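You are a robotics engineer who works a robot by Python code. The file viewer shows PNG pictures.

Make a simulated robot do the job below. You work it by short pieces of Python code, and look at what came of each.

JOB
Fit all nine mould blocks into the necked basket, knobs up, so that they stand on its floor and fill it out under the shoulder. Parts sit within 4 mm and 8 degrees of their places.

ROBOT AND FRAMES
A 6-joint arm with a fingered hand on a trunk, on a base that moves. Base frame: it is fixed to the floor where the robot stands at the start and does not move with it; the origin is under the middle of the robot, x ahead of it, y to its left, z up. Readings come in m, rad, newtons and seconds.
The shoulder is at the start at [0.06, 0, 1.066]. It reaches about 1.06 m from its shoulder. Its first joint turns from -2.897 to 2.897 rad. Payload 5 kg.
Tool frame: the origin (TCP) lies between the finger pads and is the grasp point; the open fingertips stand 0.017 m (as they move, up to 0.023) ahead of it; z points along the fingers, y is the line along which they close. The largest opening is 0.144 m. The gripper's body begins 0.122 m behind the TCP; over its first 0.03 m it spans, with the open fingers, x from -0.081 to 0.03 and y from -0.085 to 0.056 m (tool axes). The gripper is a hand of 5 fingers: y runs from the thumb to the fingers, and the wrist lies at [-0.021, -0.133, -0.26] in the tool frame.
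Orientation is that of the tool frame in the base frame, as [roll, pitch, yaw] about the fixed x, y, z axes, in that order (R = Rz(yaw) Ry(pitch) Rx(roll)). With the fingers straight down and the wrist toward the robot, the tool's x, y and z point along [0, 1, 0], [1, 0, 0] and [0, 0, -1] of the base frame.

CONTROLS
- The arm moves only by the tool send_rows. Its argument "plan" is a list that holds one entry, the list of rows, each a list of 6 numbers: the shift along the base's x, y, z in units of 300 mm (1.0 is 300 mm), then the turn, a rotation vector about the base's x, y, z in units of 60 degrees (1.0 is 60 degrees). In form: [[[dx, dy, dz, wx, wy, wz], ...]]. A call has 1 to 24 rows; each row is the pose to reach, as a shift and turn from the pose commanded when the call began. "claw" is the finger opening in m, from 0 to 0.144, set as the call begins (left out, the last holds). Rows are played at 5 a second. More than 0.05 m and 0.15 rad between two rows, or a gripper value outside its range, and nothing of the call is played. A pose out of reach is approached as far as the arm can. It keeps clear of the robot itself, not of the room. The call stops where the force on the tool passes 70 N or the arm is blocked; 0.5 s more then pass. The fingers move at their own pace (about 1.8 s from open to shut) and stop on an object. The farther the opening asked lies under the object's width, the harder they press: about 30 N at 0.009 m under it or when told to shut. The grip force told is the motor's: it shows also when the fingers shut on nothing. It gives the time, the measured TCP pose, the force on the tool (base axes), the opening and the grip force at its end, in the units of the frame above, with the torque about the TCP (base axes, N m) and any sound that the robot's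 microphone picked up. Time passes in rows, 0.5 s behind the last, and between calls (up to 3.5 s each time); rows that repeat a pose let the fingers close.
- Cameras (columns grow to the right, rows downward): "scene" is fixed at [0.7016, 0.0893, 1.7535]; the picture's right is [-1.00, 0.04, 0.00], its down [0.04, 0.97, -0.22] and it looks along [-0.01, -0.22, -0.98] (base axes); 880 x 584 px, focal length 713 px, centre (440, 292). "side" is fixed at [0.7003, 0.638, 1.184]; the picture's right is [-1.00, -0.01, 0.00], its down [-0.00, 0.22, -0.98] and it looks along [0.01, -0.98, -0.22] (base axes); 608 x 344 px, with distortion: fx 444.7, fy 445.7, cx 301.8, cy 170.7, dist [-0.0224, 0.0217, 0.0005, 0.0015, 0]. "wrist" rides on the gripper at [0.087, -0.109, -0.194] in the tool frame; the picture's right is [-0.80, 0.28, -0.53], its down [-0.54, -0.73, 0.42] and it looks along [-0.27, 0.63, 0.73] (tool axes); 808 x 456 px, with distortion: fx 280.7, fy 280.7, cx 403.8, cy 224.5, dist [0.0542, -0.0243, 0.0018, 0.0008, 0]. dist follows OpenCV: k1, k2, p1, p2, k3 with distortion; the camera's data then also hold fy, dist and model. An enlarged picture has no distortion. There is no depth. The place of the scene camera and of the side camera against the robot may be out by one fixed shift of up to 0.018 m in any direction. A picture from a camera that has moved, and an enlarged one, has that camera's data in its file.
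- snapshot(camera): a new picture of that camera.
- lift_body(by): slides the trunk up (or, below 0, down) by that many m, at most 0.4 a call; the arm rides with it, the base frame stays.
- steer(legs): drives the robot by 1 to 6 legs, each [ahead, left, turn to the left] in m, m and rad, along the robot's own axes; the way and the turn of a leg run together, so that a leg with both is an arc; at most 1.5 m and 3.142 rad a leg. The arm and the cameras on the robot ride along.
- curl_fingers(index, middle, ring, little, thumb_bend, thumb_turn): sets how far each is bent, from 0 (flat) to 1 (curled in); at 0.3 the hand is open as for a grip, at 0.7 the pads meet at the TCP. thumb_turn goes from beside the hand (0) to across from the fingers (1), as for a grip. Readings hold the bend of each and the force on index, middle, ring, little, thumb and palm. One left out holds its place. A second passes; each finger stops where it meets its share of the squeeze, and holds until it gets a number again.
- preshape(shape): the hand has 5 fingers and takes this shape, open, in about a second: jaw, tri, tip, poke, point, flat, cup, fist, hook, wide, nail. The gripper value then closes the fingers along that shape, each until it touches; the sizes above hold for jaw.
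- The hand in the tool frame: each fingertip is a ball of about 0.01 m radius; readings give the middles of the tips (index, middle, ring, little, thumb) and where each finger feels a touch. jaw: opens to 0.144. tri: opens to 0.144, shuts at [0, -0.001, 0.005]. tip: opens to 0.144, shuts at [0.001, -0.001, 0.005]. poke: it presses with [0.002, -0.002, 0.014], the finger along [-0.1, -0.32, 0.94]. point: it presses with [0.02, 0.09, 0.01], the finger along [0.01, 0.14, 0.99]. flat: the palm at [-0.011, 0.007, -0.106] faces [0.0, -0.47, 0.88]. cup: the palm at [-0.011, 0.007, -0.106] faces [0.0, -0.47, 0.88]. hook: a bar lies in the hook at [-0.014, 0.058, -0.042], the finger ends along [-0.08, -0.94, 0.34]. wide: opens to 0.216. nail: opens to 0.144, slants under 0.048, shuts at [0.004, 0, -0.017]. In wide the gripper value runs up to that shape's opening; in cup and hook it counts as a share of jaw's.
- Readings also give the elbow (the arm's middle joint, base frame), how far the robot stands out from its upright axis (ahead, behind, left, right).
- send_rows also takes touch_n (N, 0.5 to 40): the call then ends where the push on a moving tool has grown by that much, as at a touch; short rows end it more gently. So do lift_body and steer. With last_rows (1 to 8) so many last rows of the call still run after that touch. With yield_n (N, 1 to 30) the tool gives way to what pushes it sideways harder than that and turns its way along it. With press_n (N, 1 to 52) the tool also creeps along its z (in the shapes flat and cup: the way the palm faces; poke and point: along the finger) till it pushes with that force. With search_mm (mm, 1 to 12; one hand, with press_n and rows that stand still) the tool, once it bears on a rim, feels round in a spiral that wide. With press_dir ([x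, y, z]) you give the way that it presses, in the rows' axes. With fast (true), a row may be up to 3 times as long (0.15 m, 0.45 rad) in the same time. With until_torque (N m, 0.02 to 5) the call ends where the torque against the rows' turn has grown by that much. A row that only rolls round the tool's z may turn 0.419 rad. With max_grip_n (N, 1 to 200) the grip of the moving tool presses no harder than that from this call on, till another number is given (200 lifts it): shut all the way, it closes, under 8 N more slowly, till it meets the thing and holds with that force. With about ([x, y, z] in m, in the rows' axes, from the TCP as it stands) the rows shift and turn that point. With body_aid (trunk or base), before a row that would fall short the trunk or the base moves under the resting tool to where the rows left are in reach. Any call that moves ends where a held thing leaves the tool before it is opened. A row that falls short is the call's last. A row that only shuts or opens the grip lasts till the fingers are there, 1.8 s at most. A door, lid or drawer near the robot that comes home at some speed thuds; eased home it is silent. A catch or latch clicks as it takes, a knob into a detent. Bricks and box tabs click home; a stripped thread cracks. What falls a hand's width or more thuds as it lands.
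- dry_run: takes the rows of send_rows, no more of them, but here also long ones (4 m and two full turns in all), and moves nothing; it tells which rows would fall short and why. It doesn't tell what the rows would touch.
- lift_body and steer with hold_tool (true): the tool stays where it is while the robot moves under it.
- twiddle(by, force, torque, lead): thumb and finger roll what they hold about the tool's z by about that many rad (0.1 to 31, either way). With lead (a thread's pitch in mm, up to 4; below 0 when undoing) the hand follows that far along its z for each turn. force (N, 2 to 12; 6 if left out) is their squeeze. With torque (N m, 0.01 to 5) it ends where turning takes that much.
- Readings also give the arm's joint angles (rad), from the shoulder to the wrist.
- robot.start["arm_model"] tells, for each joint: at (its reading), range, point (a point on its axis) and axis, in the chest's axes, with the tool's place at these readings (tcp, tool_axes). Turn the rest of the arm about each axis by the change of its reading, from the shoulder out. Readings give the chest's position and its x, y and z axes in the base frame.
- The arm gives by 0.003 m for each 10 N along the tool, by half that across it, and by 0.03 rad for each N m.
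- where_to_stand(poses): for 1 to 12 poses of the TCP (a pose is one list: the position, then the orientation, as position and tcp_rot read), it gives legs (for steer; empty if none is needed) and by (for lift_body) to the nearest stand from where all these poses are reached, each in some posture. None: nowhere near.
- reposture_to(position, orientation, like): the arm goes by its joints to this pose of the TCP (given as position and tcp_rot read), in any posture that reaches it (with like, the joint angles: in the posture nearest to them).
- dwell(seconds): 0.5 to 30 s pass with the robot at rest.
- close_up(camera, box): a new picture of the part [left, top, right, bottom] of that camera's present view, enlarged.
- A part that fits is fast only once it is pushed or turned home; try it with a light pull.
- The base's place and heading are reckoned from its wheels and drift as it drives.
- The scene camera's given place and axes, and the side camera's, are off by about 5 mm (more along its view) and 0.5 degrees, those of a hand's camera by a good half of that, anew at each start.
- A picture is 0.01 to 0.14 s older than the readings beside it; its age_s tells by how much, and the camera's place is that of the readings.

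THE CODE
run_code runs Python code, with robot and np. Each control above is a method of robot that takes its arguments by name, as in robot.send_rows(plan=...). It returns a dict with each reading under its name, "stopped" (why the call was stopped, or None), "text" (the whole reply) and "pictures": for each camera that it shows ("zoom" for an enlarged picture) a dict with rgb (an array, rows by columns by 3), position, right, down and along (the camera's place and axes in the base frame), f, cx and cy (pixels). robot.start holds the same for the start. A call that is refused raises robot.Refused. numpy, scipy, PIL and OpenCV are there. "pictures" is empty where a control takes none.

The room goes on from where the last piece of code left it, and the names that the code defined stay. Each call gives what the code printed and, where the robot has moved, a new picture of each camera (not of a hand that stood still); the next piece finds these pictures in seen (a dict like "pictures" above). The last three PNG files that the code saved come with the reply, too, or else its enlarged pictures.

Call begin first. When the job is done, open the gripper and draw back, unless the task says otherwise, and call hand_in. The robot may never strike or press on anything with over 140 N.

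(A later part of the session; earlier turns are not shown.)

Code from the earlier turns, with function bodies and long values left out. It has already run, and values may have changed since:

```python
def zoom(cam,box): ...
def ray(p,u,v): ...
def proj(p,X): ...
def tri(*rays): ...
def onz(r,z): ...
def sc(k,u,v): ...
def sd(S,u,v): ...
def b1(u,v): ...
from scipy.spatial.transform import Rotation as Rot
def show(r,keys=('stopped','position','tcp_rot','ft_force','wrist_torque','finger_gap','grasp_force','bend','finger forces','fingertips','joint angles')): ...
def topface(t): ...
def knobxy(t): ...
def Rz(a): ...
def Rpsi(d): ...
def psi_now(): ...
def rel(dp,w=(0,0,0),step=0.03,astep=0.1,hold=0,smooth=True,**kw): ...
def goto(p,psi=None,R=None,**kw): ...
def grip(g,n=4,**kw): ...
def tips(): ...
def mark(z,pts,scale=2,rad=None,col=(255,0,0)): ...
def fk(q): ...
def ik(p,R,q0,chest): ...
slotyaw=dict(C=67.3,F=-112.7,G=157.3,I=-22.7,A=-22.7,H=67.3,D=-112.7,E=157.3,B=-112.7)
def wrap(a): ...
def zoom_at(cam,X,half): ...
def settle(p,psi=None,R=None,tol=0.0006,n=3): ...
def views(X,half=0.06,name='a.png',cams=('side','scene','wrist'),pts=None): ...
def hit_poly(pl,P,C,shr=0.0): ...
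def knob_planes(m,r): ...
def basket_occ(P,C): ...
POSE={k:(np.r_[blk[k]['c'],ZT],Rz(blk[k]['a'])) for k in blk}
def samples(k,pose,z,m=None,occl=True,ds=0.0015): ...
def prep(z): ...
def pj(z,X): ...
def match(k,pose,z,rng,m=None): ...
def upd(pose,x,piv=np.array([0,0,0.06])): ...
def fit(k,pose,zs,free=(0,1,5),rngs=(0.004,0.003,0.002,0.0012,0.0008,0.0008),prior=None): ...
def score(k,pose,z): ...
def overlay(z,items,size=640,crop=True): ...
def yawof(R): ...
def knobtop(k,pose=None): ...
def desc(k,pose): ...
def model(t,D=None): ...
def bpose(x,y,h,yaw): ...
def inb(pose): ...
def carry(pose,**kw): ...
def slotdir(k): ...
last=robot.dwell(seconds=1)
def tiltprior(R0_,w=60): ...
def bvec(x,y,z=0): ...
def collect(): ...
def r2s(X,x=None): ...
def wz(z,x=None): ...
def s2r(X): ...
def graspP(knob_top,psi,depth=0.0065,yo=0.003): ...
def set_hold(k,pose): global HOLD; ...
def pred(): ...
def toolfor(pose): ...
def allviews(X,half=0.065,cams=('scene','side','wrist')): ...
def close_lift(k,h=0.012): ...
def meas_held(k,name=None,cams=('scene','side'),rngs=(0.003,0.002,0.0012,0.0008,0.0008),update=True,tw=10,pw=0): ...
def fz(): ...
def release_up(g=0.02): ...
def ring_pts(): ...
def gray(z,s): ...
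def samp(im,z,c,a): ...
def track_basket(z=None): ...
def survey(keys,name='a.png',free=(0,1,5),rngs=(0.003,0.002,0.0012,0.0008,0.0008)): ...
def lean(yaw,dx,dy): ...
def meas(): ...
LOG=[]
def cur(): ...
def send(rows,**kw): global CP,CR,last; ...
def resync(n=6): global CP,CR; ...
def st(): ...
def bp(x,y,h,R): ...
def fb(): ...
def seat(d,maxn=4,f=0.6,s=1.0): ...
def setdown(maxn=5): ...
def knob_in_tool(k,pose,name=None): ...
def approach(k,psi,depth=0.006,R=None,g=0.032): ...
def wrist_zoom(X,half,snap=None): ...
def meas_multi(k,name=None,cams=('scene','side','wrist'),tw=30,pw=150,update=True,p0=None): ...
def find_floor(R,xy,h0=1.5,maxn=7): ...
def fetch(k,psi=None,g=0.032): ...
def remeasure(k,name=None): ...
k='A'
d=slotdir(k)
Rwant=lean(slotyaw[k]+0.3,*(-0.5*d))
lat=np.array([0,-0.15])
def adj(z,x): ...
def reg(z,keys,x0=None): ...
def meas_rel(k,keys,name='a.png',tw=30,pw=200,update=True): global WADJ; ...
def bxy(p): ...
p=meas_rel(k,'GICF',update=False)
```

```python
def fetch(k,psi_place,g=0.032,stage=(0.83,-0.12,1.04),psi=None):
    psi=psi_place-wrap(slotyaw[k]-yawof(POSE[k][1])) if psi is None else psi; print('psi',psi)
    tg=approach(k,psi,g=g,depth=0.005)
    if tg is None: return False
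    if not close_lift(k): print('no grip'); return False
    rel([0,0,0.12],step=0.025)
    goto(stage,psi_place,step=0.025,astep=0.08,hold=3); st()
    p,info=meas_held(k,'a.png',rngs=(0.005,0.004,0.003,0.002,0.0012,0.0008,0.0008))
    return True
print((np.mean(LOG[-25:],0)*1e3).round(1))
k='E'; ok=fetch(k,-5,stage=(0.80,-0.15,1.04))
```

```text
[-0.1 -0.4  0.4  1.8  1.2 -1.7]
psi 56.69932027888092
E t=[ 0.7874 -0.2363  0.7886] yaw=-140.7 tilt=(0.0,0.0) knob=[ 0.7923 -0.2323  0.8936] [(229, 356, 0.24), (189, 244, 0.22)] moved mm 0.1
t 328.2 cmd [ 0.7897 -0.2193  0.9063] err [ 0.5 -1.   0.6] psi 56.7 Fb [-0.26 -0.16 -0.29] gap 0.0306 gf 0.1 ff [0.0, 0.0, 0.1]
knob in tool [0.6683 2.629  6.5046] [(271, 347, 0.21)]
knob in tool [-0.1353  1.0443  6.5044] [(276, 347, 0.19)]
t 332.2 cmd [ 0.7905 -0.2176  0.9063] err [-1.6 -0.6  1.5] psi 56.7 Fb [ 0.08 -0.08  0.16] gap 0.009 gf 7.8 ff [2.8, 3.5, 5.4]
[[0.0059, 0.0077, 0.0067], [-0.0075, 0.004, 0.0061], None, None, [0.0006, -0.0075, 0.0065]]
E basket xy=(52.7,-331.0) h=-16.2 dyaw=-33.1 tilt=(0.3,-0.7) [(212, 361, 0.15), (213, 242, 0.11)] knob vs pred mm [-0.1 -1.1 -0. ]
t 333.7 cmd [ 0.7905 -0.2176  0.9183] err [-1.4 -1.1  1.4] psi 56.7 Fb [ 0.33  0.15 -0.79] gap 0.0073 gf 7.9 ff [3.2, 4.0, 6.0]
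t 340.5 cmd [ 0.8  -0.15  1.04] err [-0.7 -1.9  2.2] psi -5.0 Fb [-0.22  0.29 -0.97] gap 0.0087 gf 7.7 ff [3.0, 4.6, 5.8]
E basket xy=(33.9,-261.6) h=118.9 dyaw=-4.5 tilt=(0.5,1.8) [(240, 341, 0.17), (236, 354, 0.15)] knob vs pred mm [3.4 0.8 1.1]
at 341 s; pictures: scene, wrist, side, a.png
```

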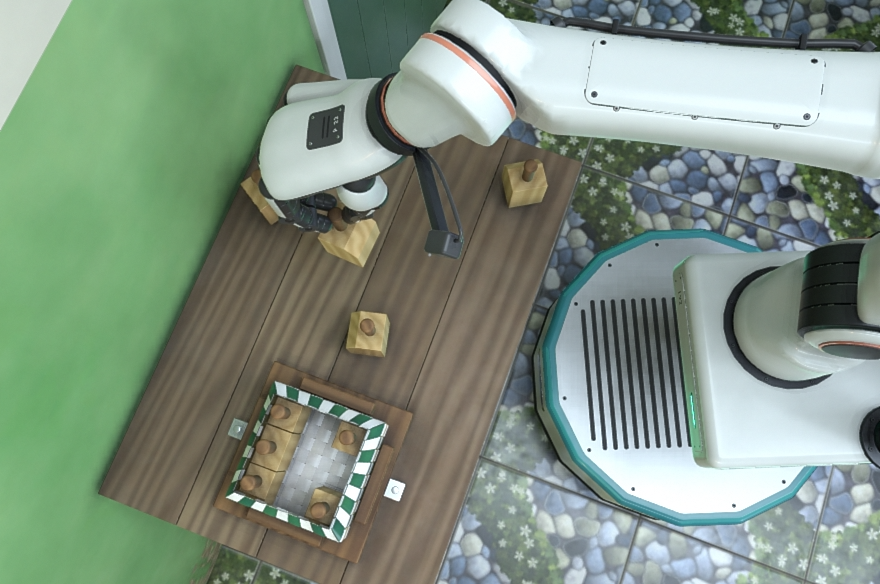

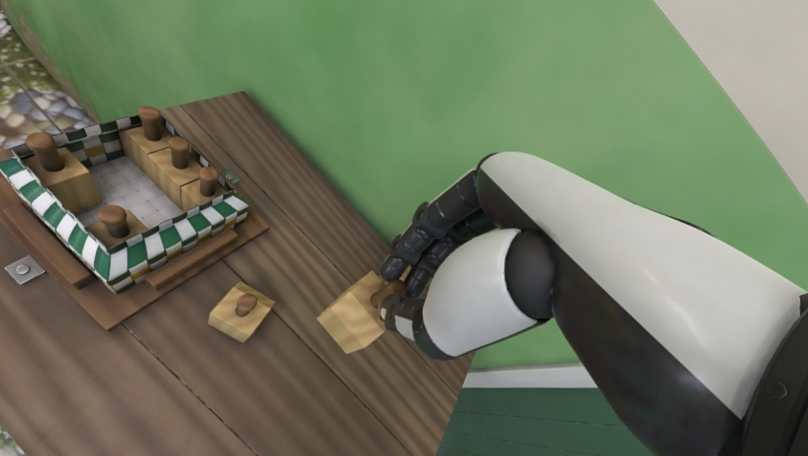

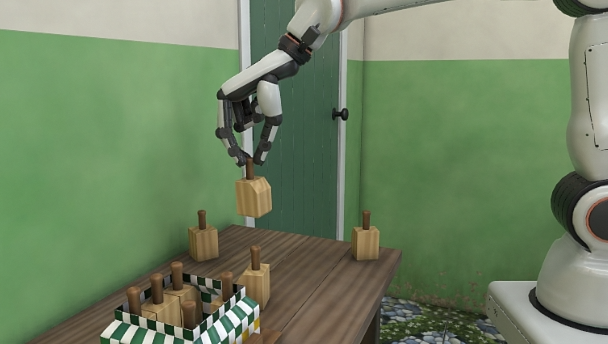

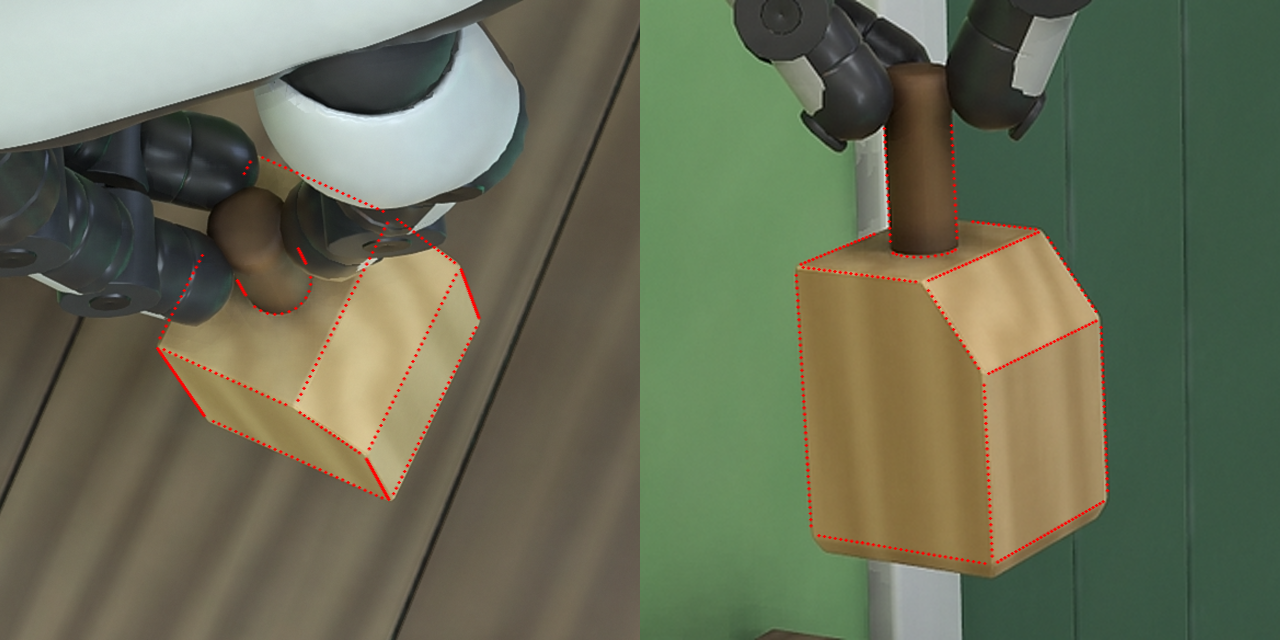

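```python
def hover(k,keys,xy,Rw,tol=0.8):
    carry((pred()[0]+[0,0,0.002],Rw),astep=0.04,hold=3)
    p,info=meas_held(k)
    carry(bp(*xy,118,Rw),step=0.025,hold=3); st()
    p=meas_rel(k,keys,'a.png')
    if np.linalg.norm(bxy(p)[:2]-xy)>6: print('CHECK hover'); return None
    carry(bp(*xy,112,Rw),hold=1)
    carry(bp(*xy,70,Rw),step=0.012,hold=3); st()
    for i in range(3):
        p=meas_rel(k,keys,'b.png')
        if np.abs(bxy(p)[:2]-xy).max()<tol and Rot.from_matrix(p[1]@Rw.T).magnitude()<np.radians(1.3): break
        if i<2: carry(bp(*xy,69.5,Rw),hold=4)
    return p
d=slotdir(k); Rwant=lean(slotyaw[k]-0.3,*(-0.7*d)); print(d)
xy=d*27+[0,0.05]
p=hover(k,'GICFA',xy,Rwant)
```

```text
[-1.  0.]
E basket xy=(35.1,-263.1) h=120.7 dyaw=-0.1 tilt=(-0.7,0.9) [(233, 343, 0.19), (255, 355, 0.18)] knob vs pred mm [-1.   0.8 -0.2]
t 346.0 cmd [0.8438 0.1115 1.0383] err [-0.6 -1.4 -0.6] psi -1.1 Fb [ 0.03  0.   -0.79] gap 0.0082 gf 8.2 ff [3.1, 4.0, 5.4]
reg [-1.1 -0.3 -0.2  1.7 -0.3 -2.7] 206 392 0.37
E basket xy=(-30.5,4.0) h=117.4 dyaw=0.2 tilt=(1.7,-1.5) [(248, 354, 0.25), (198, 348, 0.29)] knob vs pred mm [-1.   1.8 -0.8]
t 349.4 cmd [0.8448 0.1096 0.9912] err [ 0.6 -1.6  0.7] psi -1.5 Fb [ 0.38  0.29 -0.94] gap 0.006 gf 8.0 ff [5.7, 4.3, 6.4]
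reg [-0.9 -0.7 -0.5  1.   2.3  2.2] 261 382 0.27
E basket xy=(-27.4,-4.0) h=68.8 dyaw=-1.6 tilt=(2.0,2.0) [(221, 301, 0.17), (176, 276, 0.23)] knob vs pred mm [ 1.7 -1.2 -1.5]
reg [ 0.2  0.9  0.7  2.8 -3.3 -2.5] 243 372 0.29
E basket xy=(-28.2,-0.2) h=69.1 dyaw=0.6 tilt=(1.1,-0.2) [(221, 299, 0.17), (175, 274, 0.21)] knob vs pred mm [-0.5 -0.3 -0.5]
reg [ 0.1  2.3  0.7  9.  -3.1  7.8] 186 381 0.42
E basket xy=(-26.7,1.8) h=69.8 dyaw=-0.2 tilt=(0.5,-0.4) [(224, 315, 0.14), (207, 275, 0.18)] knob vs pred mm [0.4 0.9 0.3]
at 352 s; pictures: scene, wrist, side, a.png, b.png
```

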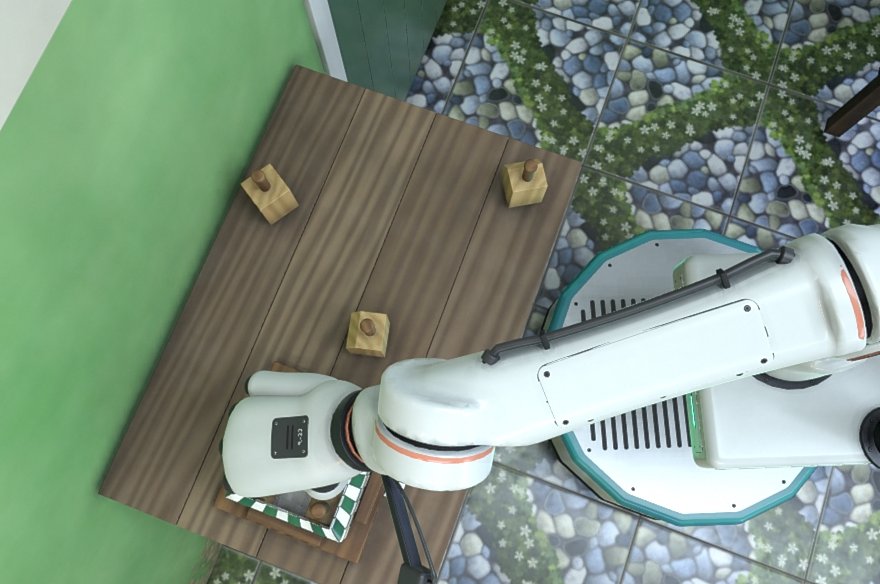

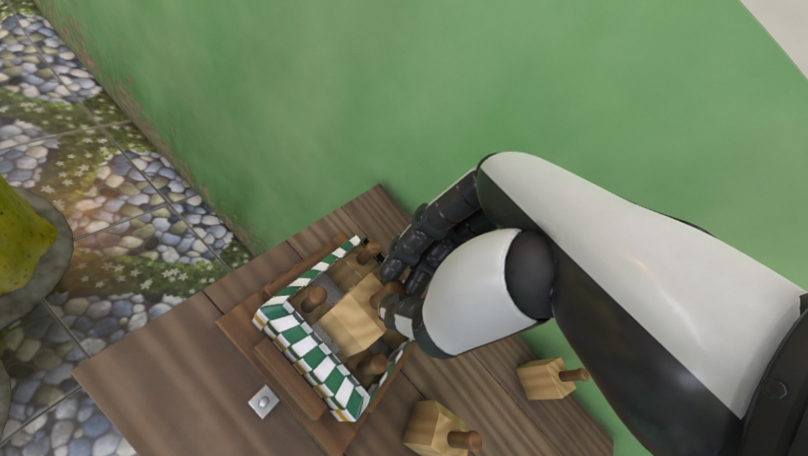

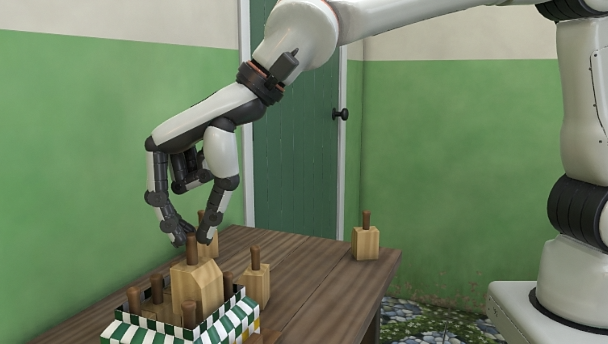

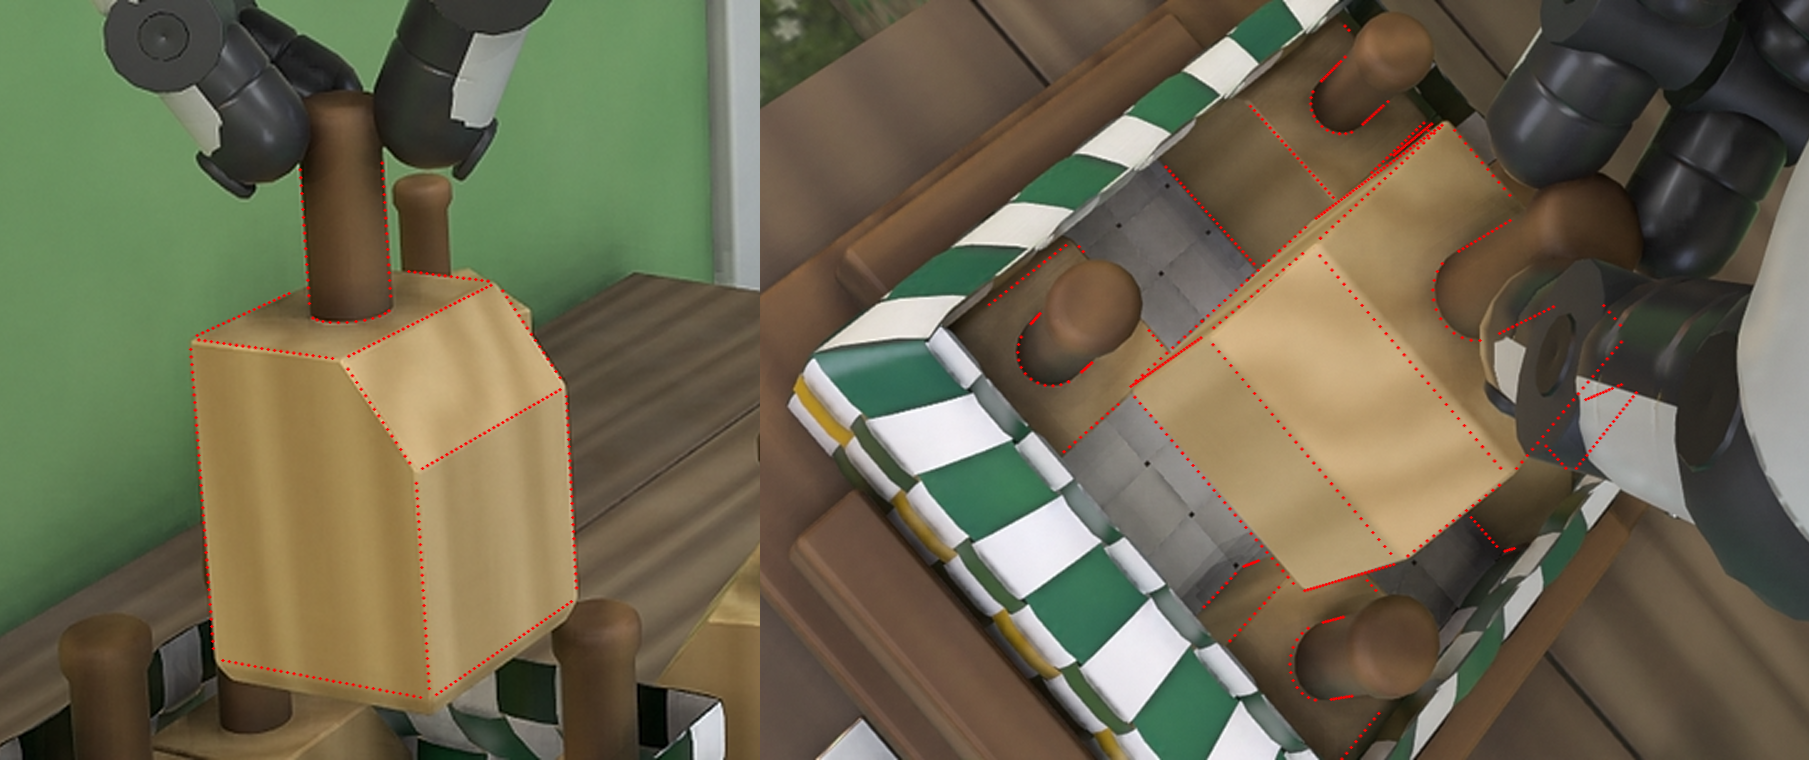

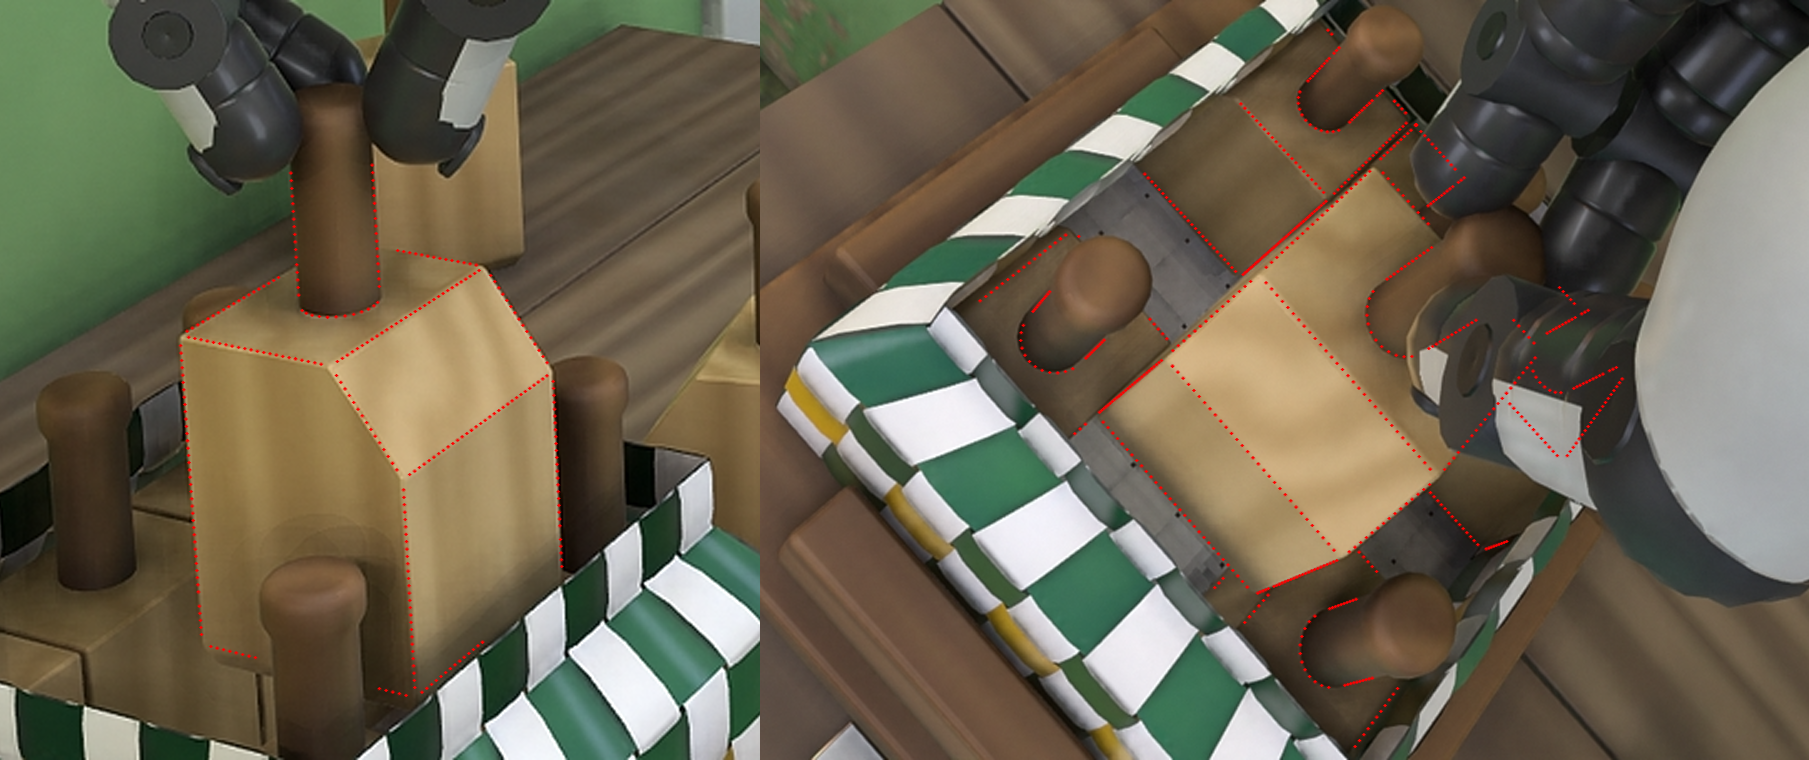

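```python
rel(bvec(0,-1.0),hold=2)
def insert(k,keys):
    rel([0,0,-0.015],step=0.003,hold=4,touch_n=2.5); st()
    if last['stopped']: return None
    p=meas_rel(k,keys,'a.png')
    if fz()>0.3: print('CHECK: rests on something'); return None
    return p
p=insert(k,'GICFA')
if p is not None:
    Rw=pred()[1]
    carry(bp(*xy,5,Rwant),step=0.006,hold=4,touch_n=2.5); st()
    if not last['stopped']:
        hf=find_floor(Rwant,xy+2*d,h0=1.8)
        rel([0,0,0.0018],hold=5); st()
        p=meas_rel(k,'GICFA','b.png',update=False)
```

```text
t 355.1 cmd [0.8432 0.1101 0.9776] err [ 0.5 -1.2 -1. ] psi -1.3 Fb [ 0.09 -0.29 -1.03] gap 0.0061 gf 7.9 ff [6.7, 5.9, 7.0]
reg [ 0.6  2.7  0.5 10.5 -5.1  4.8] 187 337 0.37
E basket xy=(-27.3,1.4) h=54.2 dyaw=2.5 tilt=(1.0,-1.5) [(198, 275, 0.14), (207, 309, 0.22)] knob vs pred mm [-0.2 -1.1 -0.7]
t 358.7 cmd [0.8433 0.1111 0.9284] err [ 1.7 -2.4  0.4] psi -4.0 Fb [-0.2   0.25 -0.79] gap 0.0035 gf 8.5 ff [6.8, 5.1, 7.0]
t 360.0 cmd [0.8415 0.1119 0.9252] err [ 0.3 -2.6  1.8] psi -4.0 Fb [-0.12  0.19 -0.67] gap 0.0035 gf 8.3 ff [6.7, 5.1, 6.8]
t 361.3 cmd [0.8415 0.1119 0.9245] err [ 0.3 -2.6  2.5] psi -4.0 Fb [ 0.12 -0.56 -0.97] gap 0.0035 gf 8.0 ff [6.8, 5.3, 6.9]
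t 362.6 cmd [0.8415 0.1119 0.9238] err [-0.2 -2.2  1.5] psi -4.0 Fb [ 0.32  0.01 -0.98] gap 0.0035 gf 7.5 ff [6.5, 5.8, 6.9]
t 363.9 cmd [0.8415 0.1119 0.9231] err [-0.2 -2.4  2. ] psi -4.0 Fb [ 0.01 -0.11 -0.47] gap 0.0035 gf 7.6 ff [6.8, 5.8, 7.0]
t 365.2 cmd [0.8415 0.1119 0.9224] err [-0.3 -2.5  2.6] psi -4.0 Fb [-0.15  0.09  0.11] gap 0.0035 gf 7.9 ff [6.3, 5.2, 6.8]
floor at predicted h -1.0
t 366.5 cmd [0.8415 0.1119 0.9242] err [-0.9 -0.7  0.2] psi -4.0 Fb [-0.12  0.28 -0.9 ] gap 0.003 gf 8.4 ff [5.7, 3.9, 6.5]
reg [-0.4  1.4  0.   2.5  2.1 -0.9] 253 347 0.27
E basket xy=(-27.3,-2.5) h=-0.5 dyaw=-1.7 tilt=(-0.8,1.5) [(56, 90, 0.26), (100, 175, 0.27)] knob vs pred mm [-0.9  0.5 -1.2]
at 367 s; pictures: scene, wrist, side, a.png, b.png
```

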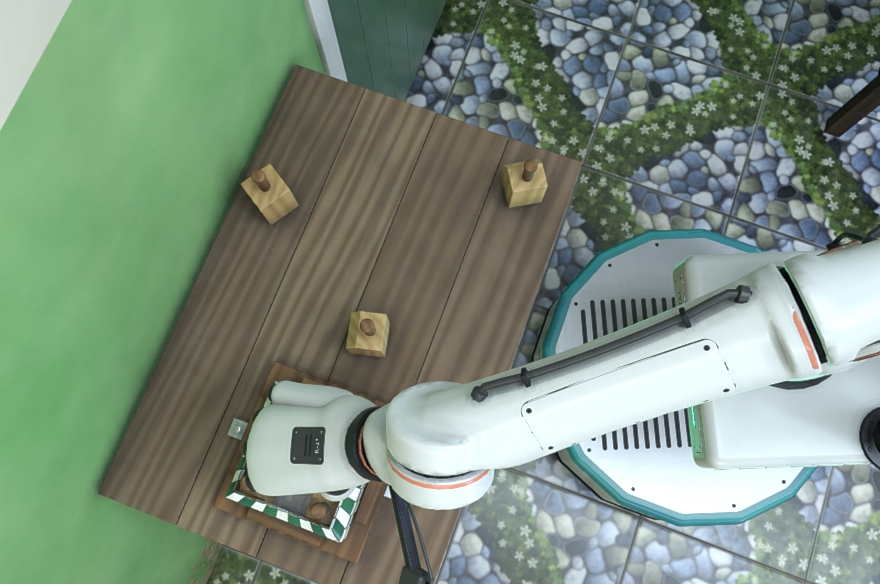

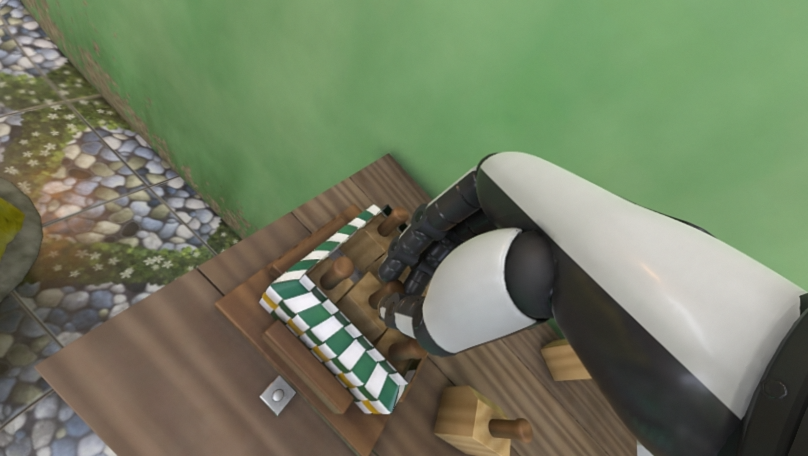

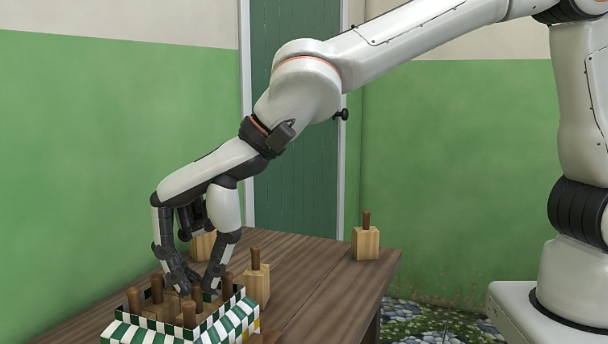

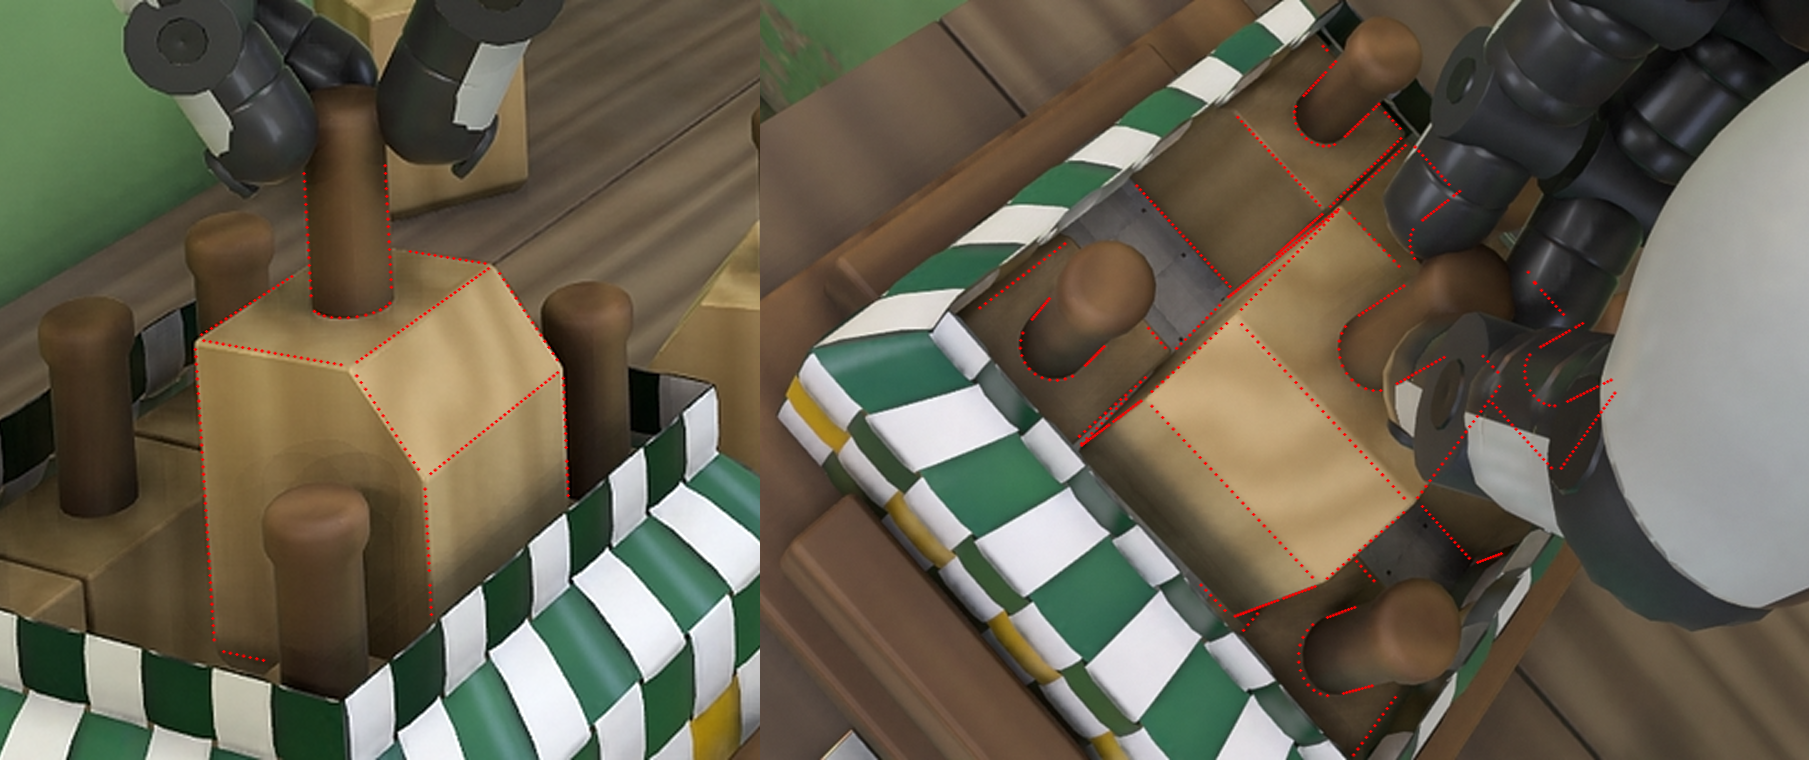

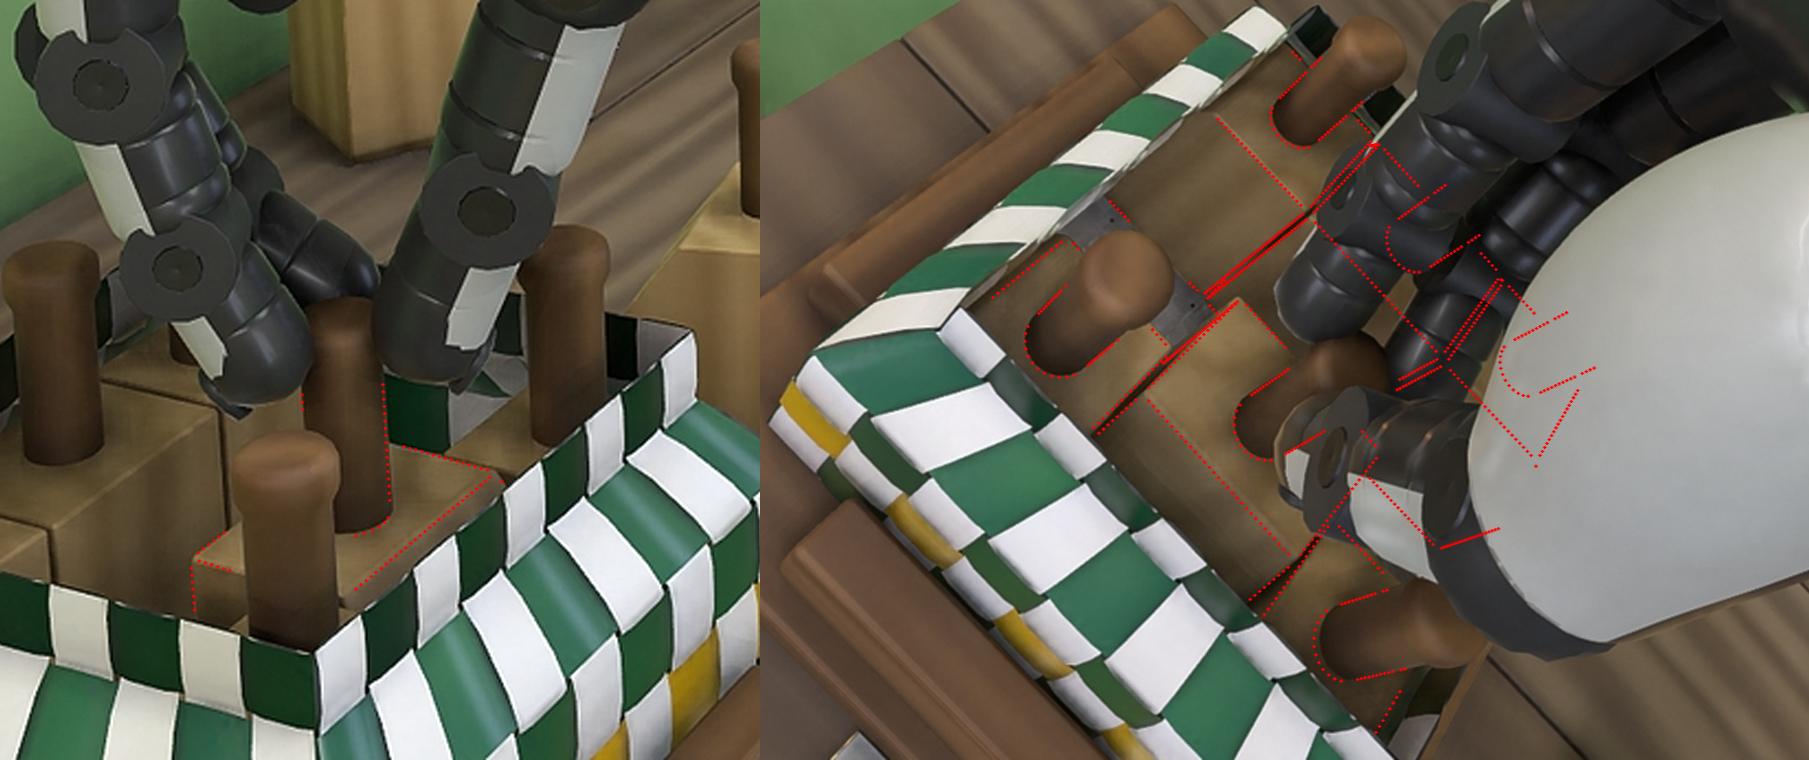

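```python
rel(bvec(-20,0.3,0.2),w=[0,0,np.radians(1.2)],step=0.004,hold=5,touch_n=3); st()
seat(d,maxn=4,f=0.35); print(inb(pred()))
p=meas_rel(k,'GICFA','b.png',update=False)
```

```text
t 369.5 cmd [0.8231 0.1199 0.9244] err [-0.  -1.2  2. ] psi -2.8 Fb [-0.1   0.17 -0.98] gap 0.003 gf 7.8 ff [5.7, 3.8, 6.5]
t 370.8 cmd [0.8222 0.1203 0.9244] err [ 0.1 -1.   0.5] psi -2.8 Fb [ 0.2   0.13 -0.94] gap 0.003 gf 8.2 ff [5.8, 4.0, 6.5]
t 372.1 cmd [0.8213 0.1206 0.9244] err [ 1.6 -2.2 -0.1] psi -2.8 Fb [ 0.36 -0.04 -0.82] gap 0.003 gf 8.0 ff [5.8, 4.0, 6.4]
basket xy=(-51.0,0.3) h=1.0 dyaw=0.9 tilt=(0.7,0.0)
reg [ 0.2  0.1  1.2 -1.3  1.  -1. ] 185 259 0.25
E basket xy=(-49.7,1.7) h=0.9 dyaw=-4.2 tilt=(-0.3,-0.4) [(37, 42, 0.13), (40, 96, 0.35)] knob vs pred mm [-0.5  0.3 -0.1]
at 372 s; pictures: scene, wrist, side, b.png
```

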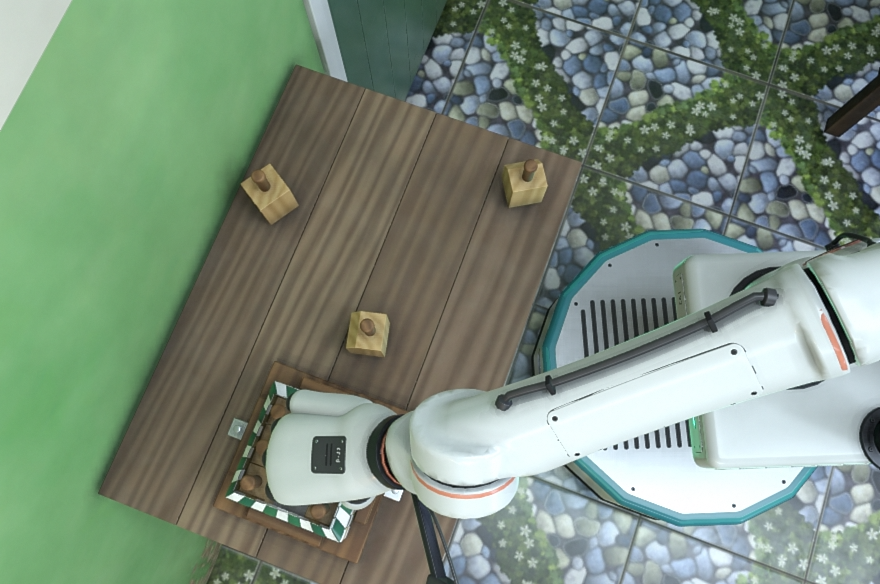

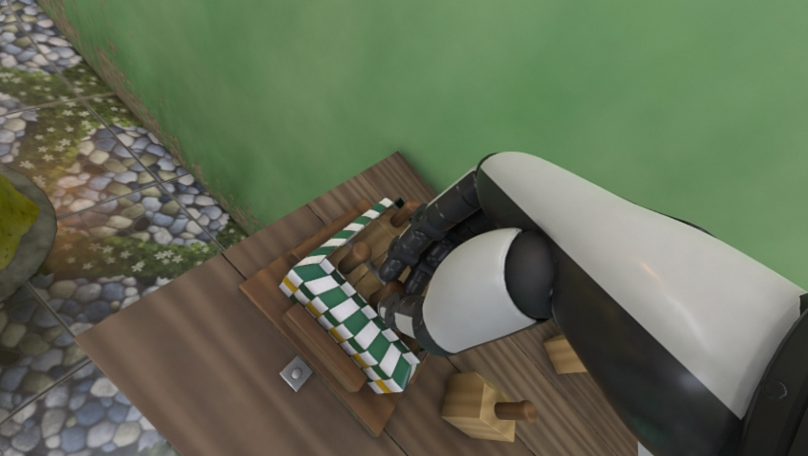

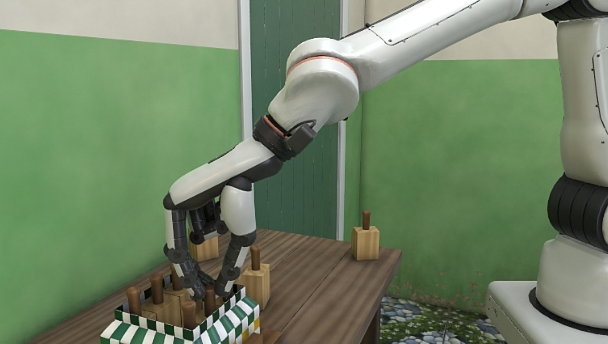

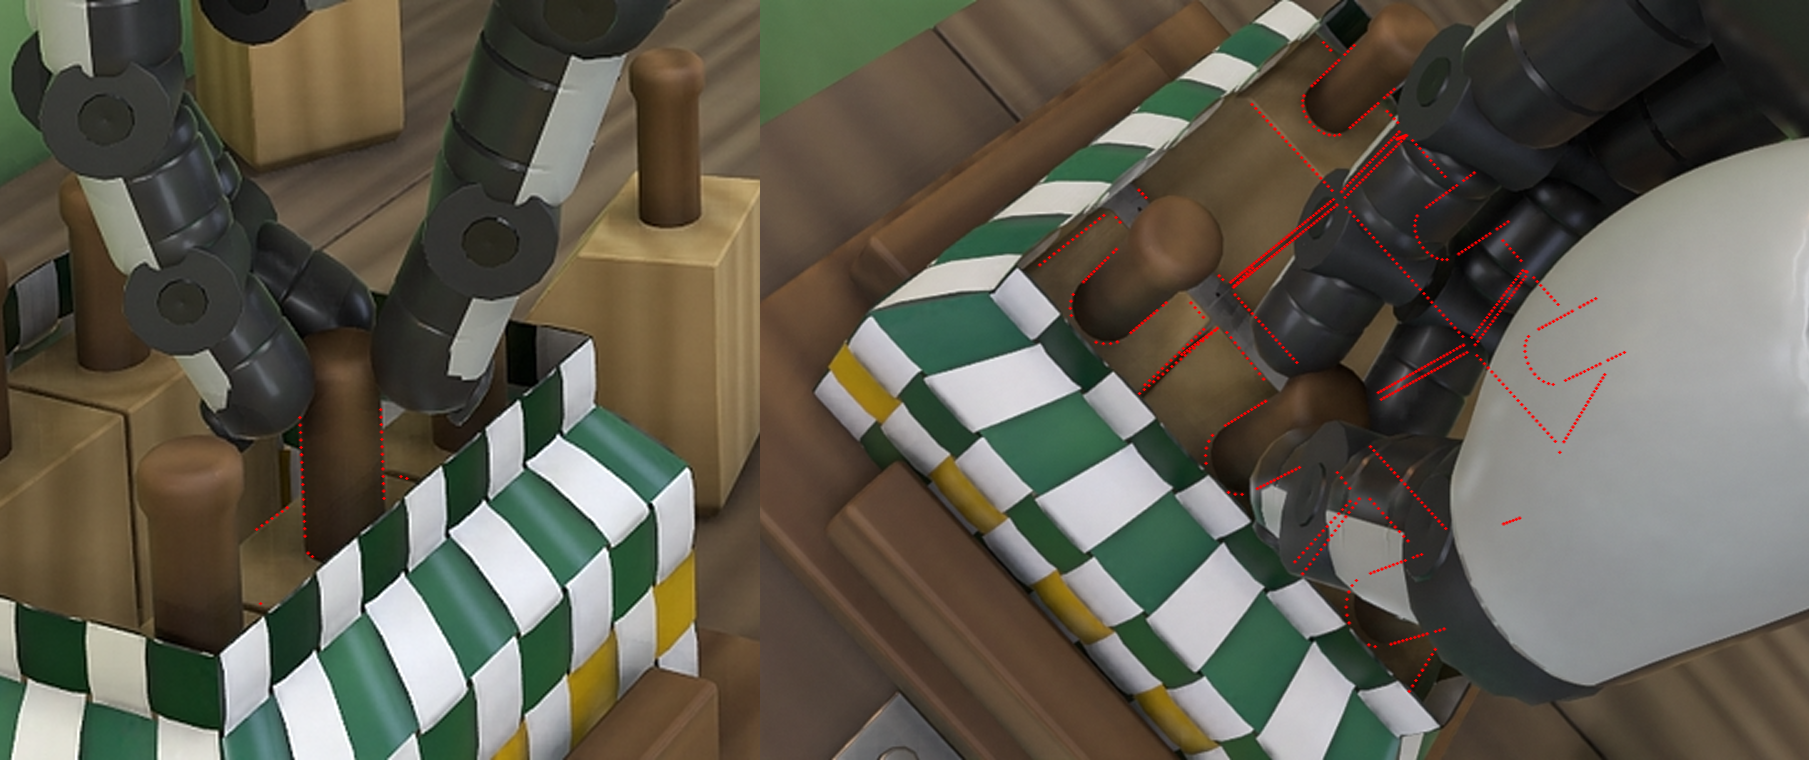

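```python
rel([0,0,-0.0011],hold=5); st()
setdown()
release_up(0.018)
goto([0.80,-0.15,1.02],10,hold=2); st()
POSE[k]=bpose(*(d*49.5),0,slotyaw[k])
zs=survey('GICFAE')
```

```text
t 373.4 cmd [0.8213 0.1206 0.9233] err [ 1.6 -2.2  1. ] psi -2.8 Fb [ 0.37 -0.11 -0.42] gap 0.003 gf 7.5 ff [5.9, 4.1, 6.3]
t 374.7 cmd [0.8213 0.1206 0.9226] err [ 1.8 -1.7  1.4] psi -2.8 Fb [ 1.25 -0.58  1.51] gap 0.0032 gf 8.0 ff [6.4, 4.9, 6.7]
t 376.9 cmd [0.8213 0.1206 0.9226] err [-0.6 -1.2 -0. ] psi -2.8 Fb [ 0.63 -0.11  0.68] gap 0.0172 gf 0.1 ff [0.0, 0.0, 0.0]
t 384.1 cmd [ 0.8  -0.15  1.02] err [ 0.2 -0.3  0.4] psi 10.0 Fb [ 0.22 -0.33  0.1 ] gap 0.0172 gf 0.0 ff [0.0, 0.1, 0.0]
basket shift mm [0.7 0.6] yaw -22.69 res 0.38
G basket xy=(-49.1,-49.8) h=0.0 dyaw=0.5 tilt=(0.0,0.0) [(54, 56, 0.05), (38, 41, 0.16)]
I basket xy=(50.0,49.9) h=0.0 dyaw=1.2 tilt=(0.0,0.0) [(82, 139, 0.35), (34, 52, 0.33)]
C basket xy=(-49.5,49.6) h=0.0 dyaw=-0.2 tilt=(0.0,0.0) [(68, 69, 0.07), (22, 23, 0.33)]
F basket xy=(50.0,-48.9) h=0.0 dyaw=0.4 tilt=(0.0,0.0) [(111, 147, 0.16), (92, 145, 0.35)]
A basket xy=(50.2,0.4) h=0.0 dyaw=0.4 tilt=(0.0,0.0) [(160, 208, 0.13), (116, 155, 0.23)]
E basket xy=(-49.6,0.8) h=0.0 dyaw=0.5 tilt=(0.0,0.0) [(81, 123, 0.08), (37, 39, 0.15)]
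at 384 s; pictures: scene, wrist, side, a.png
```

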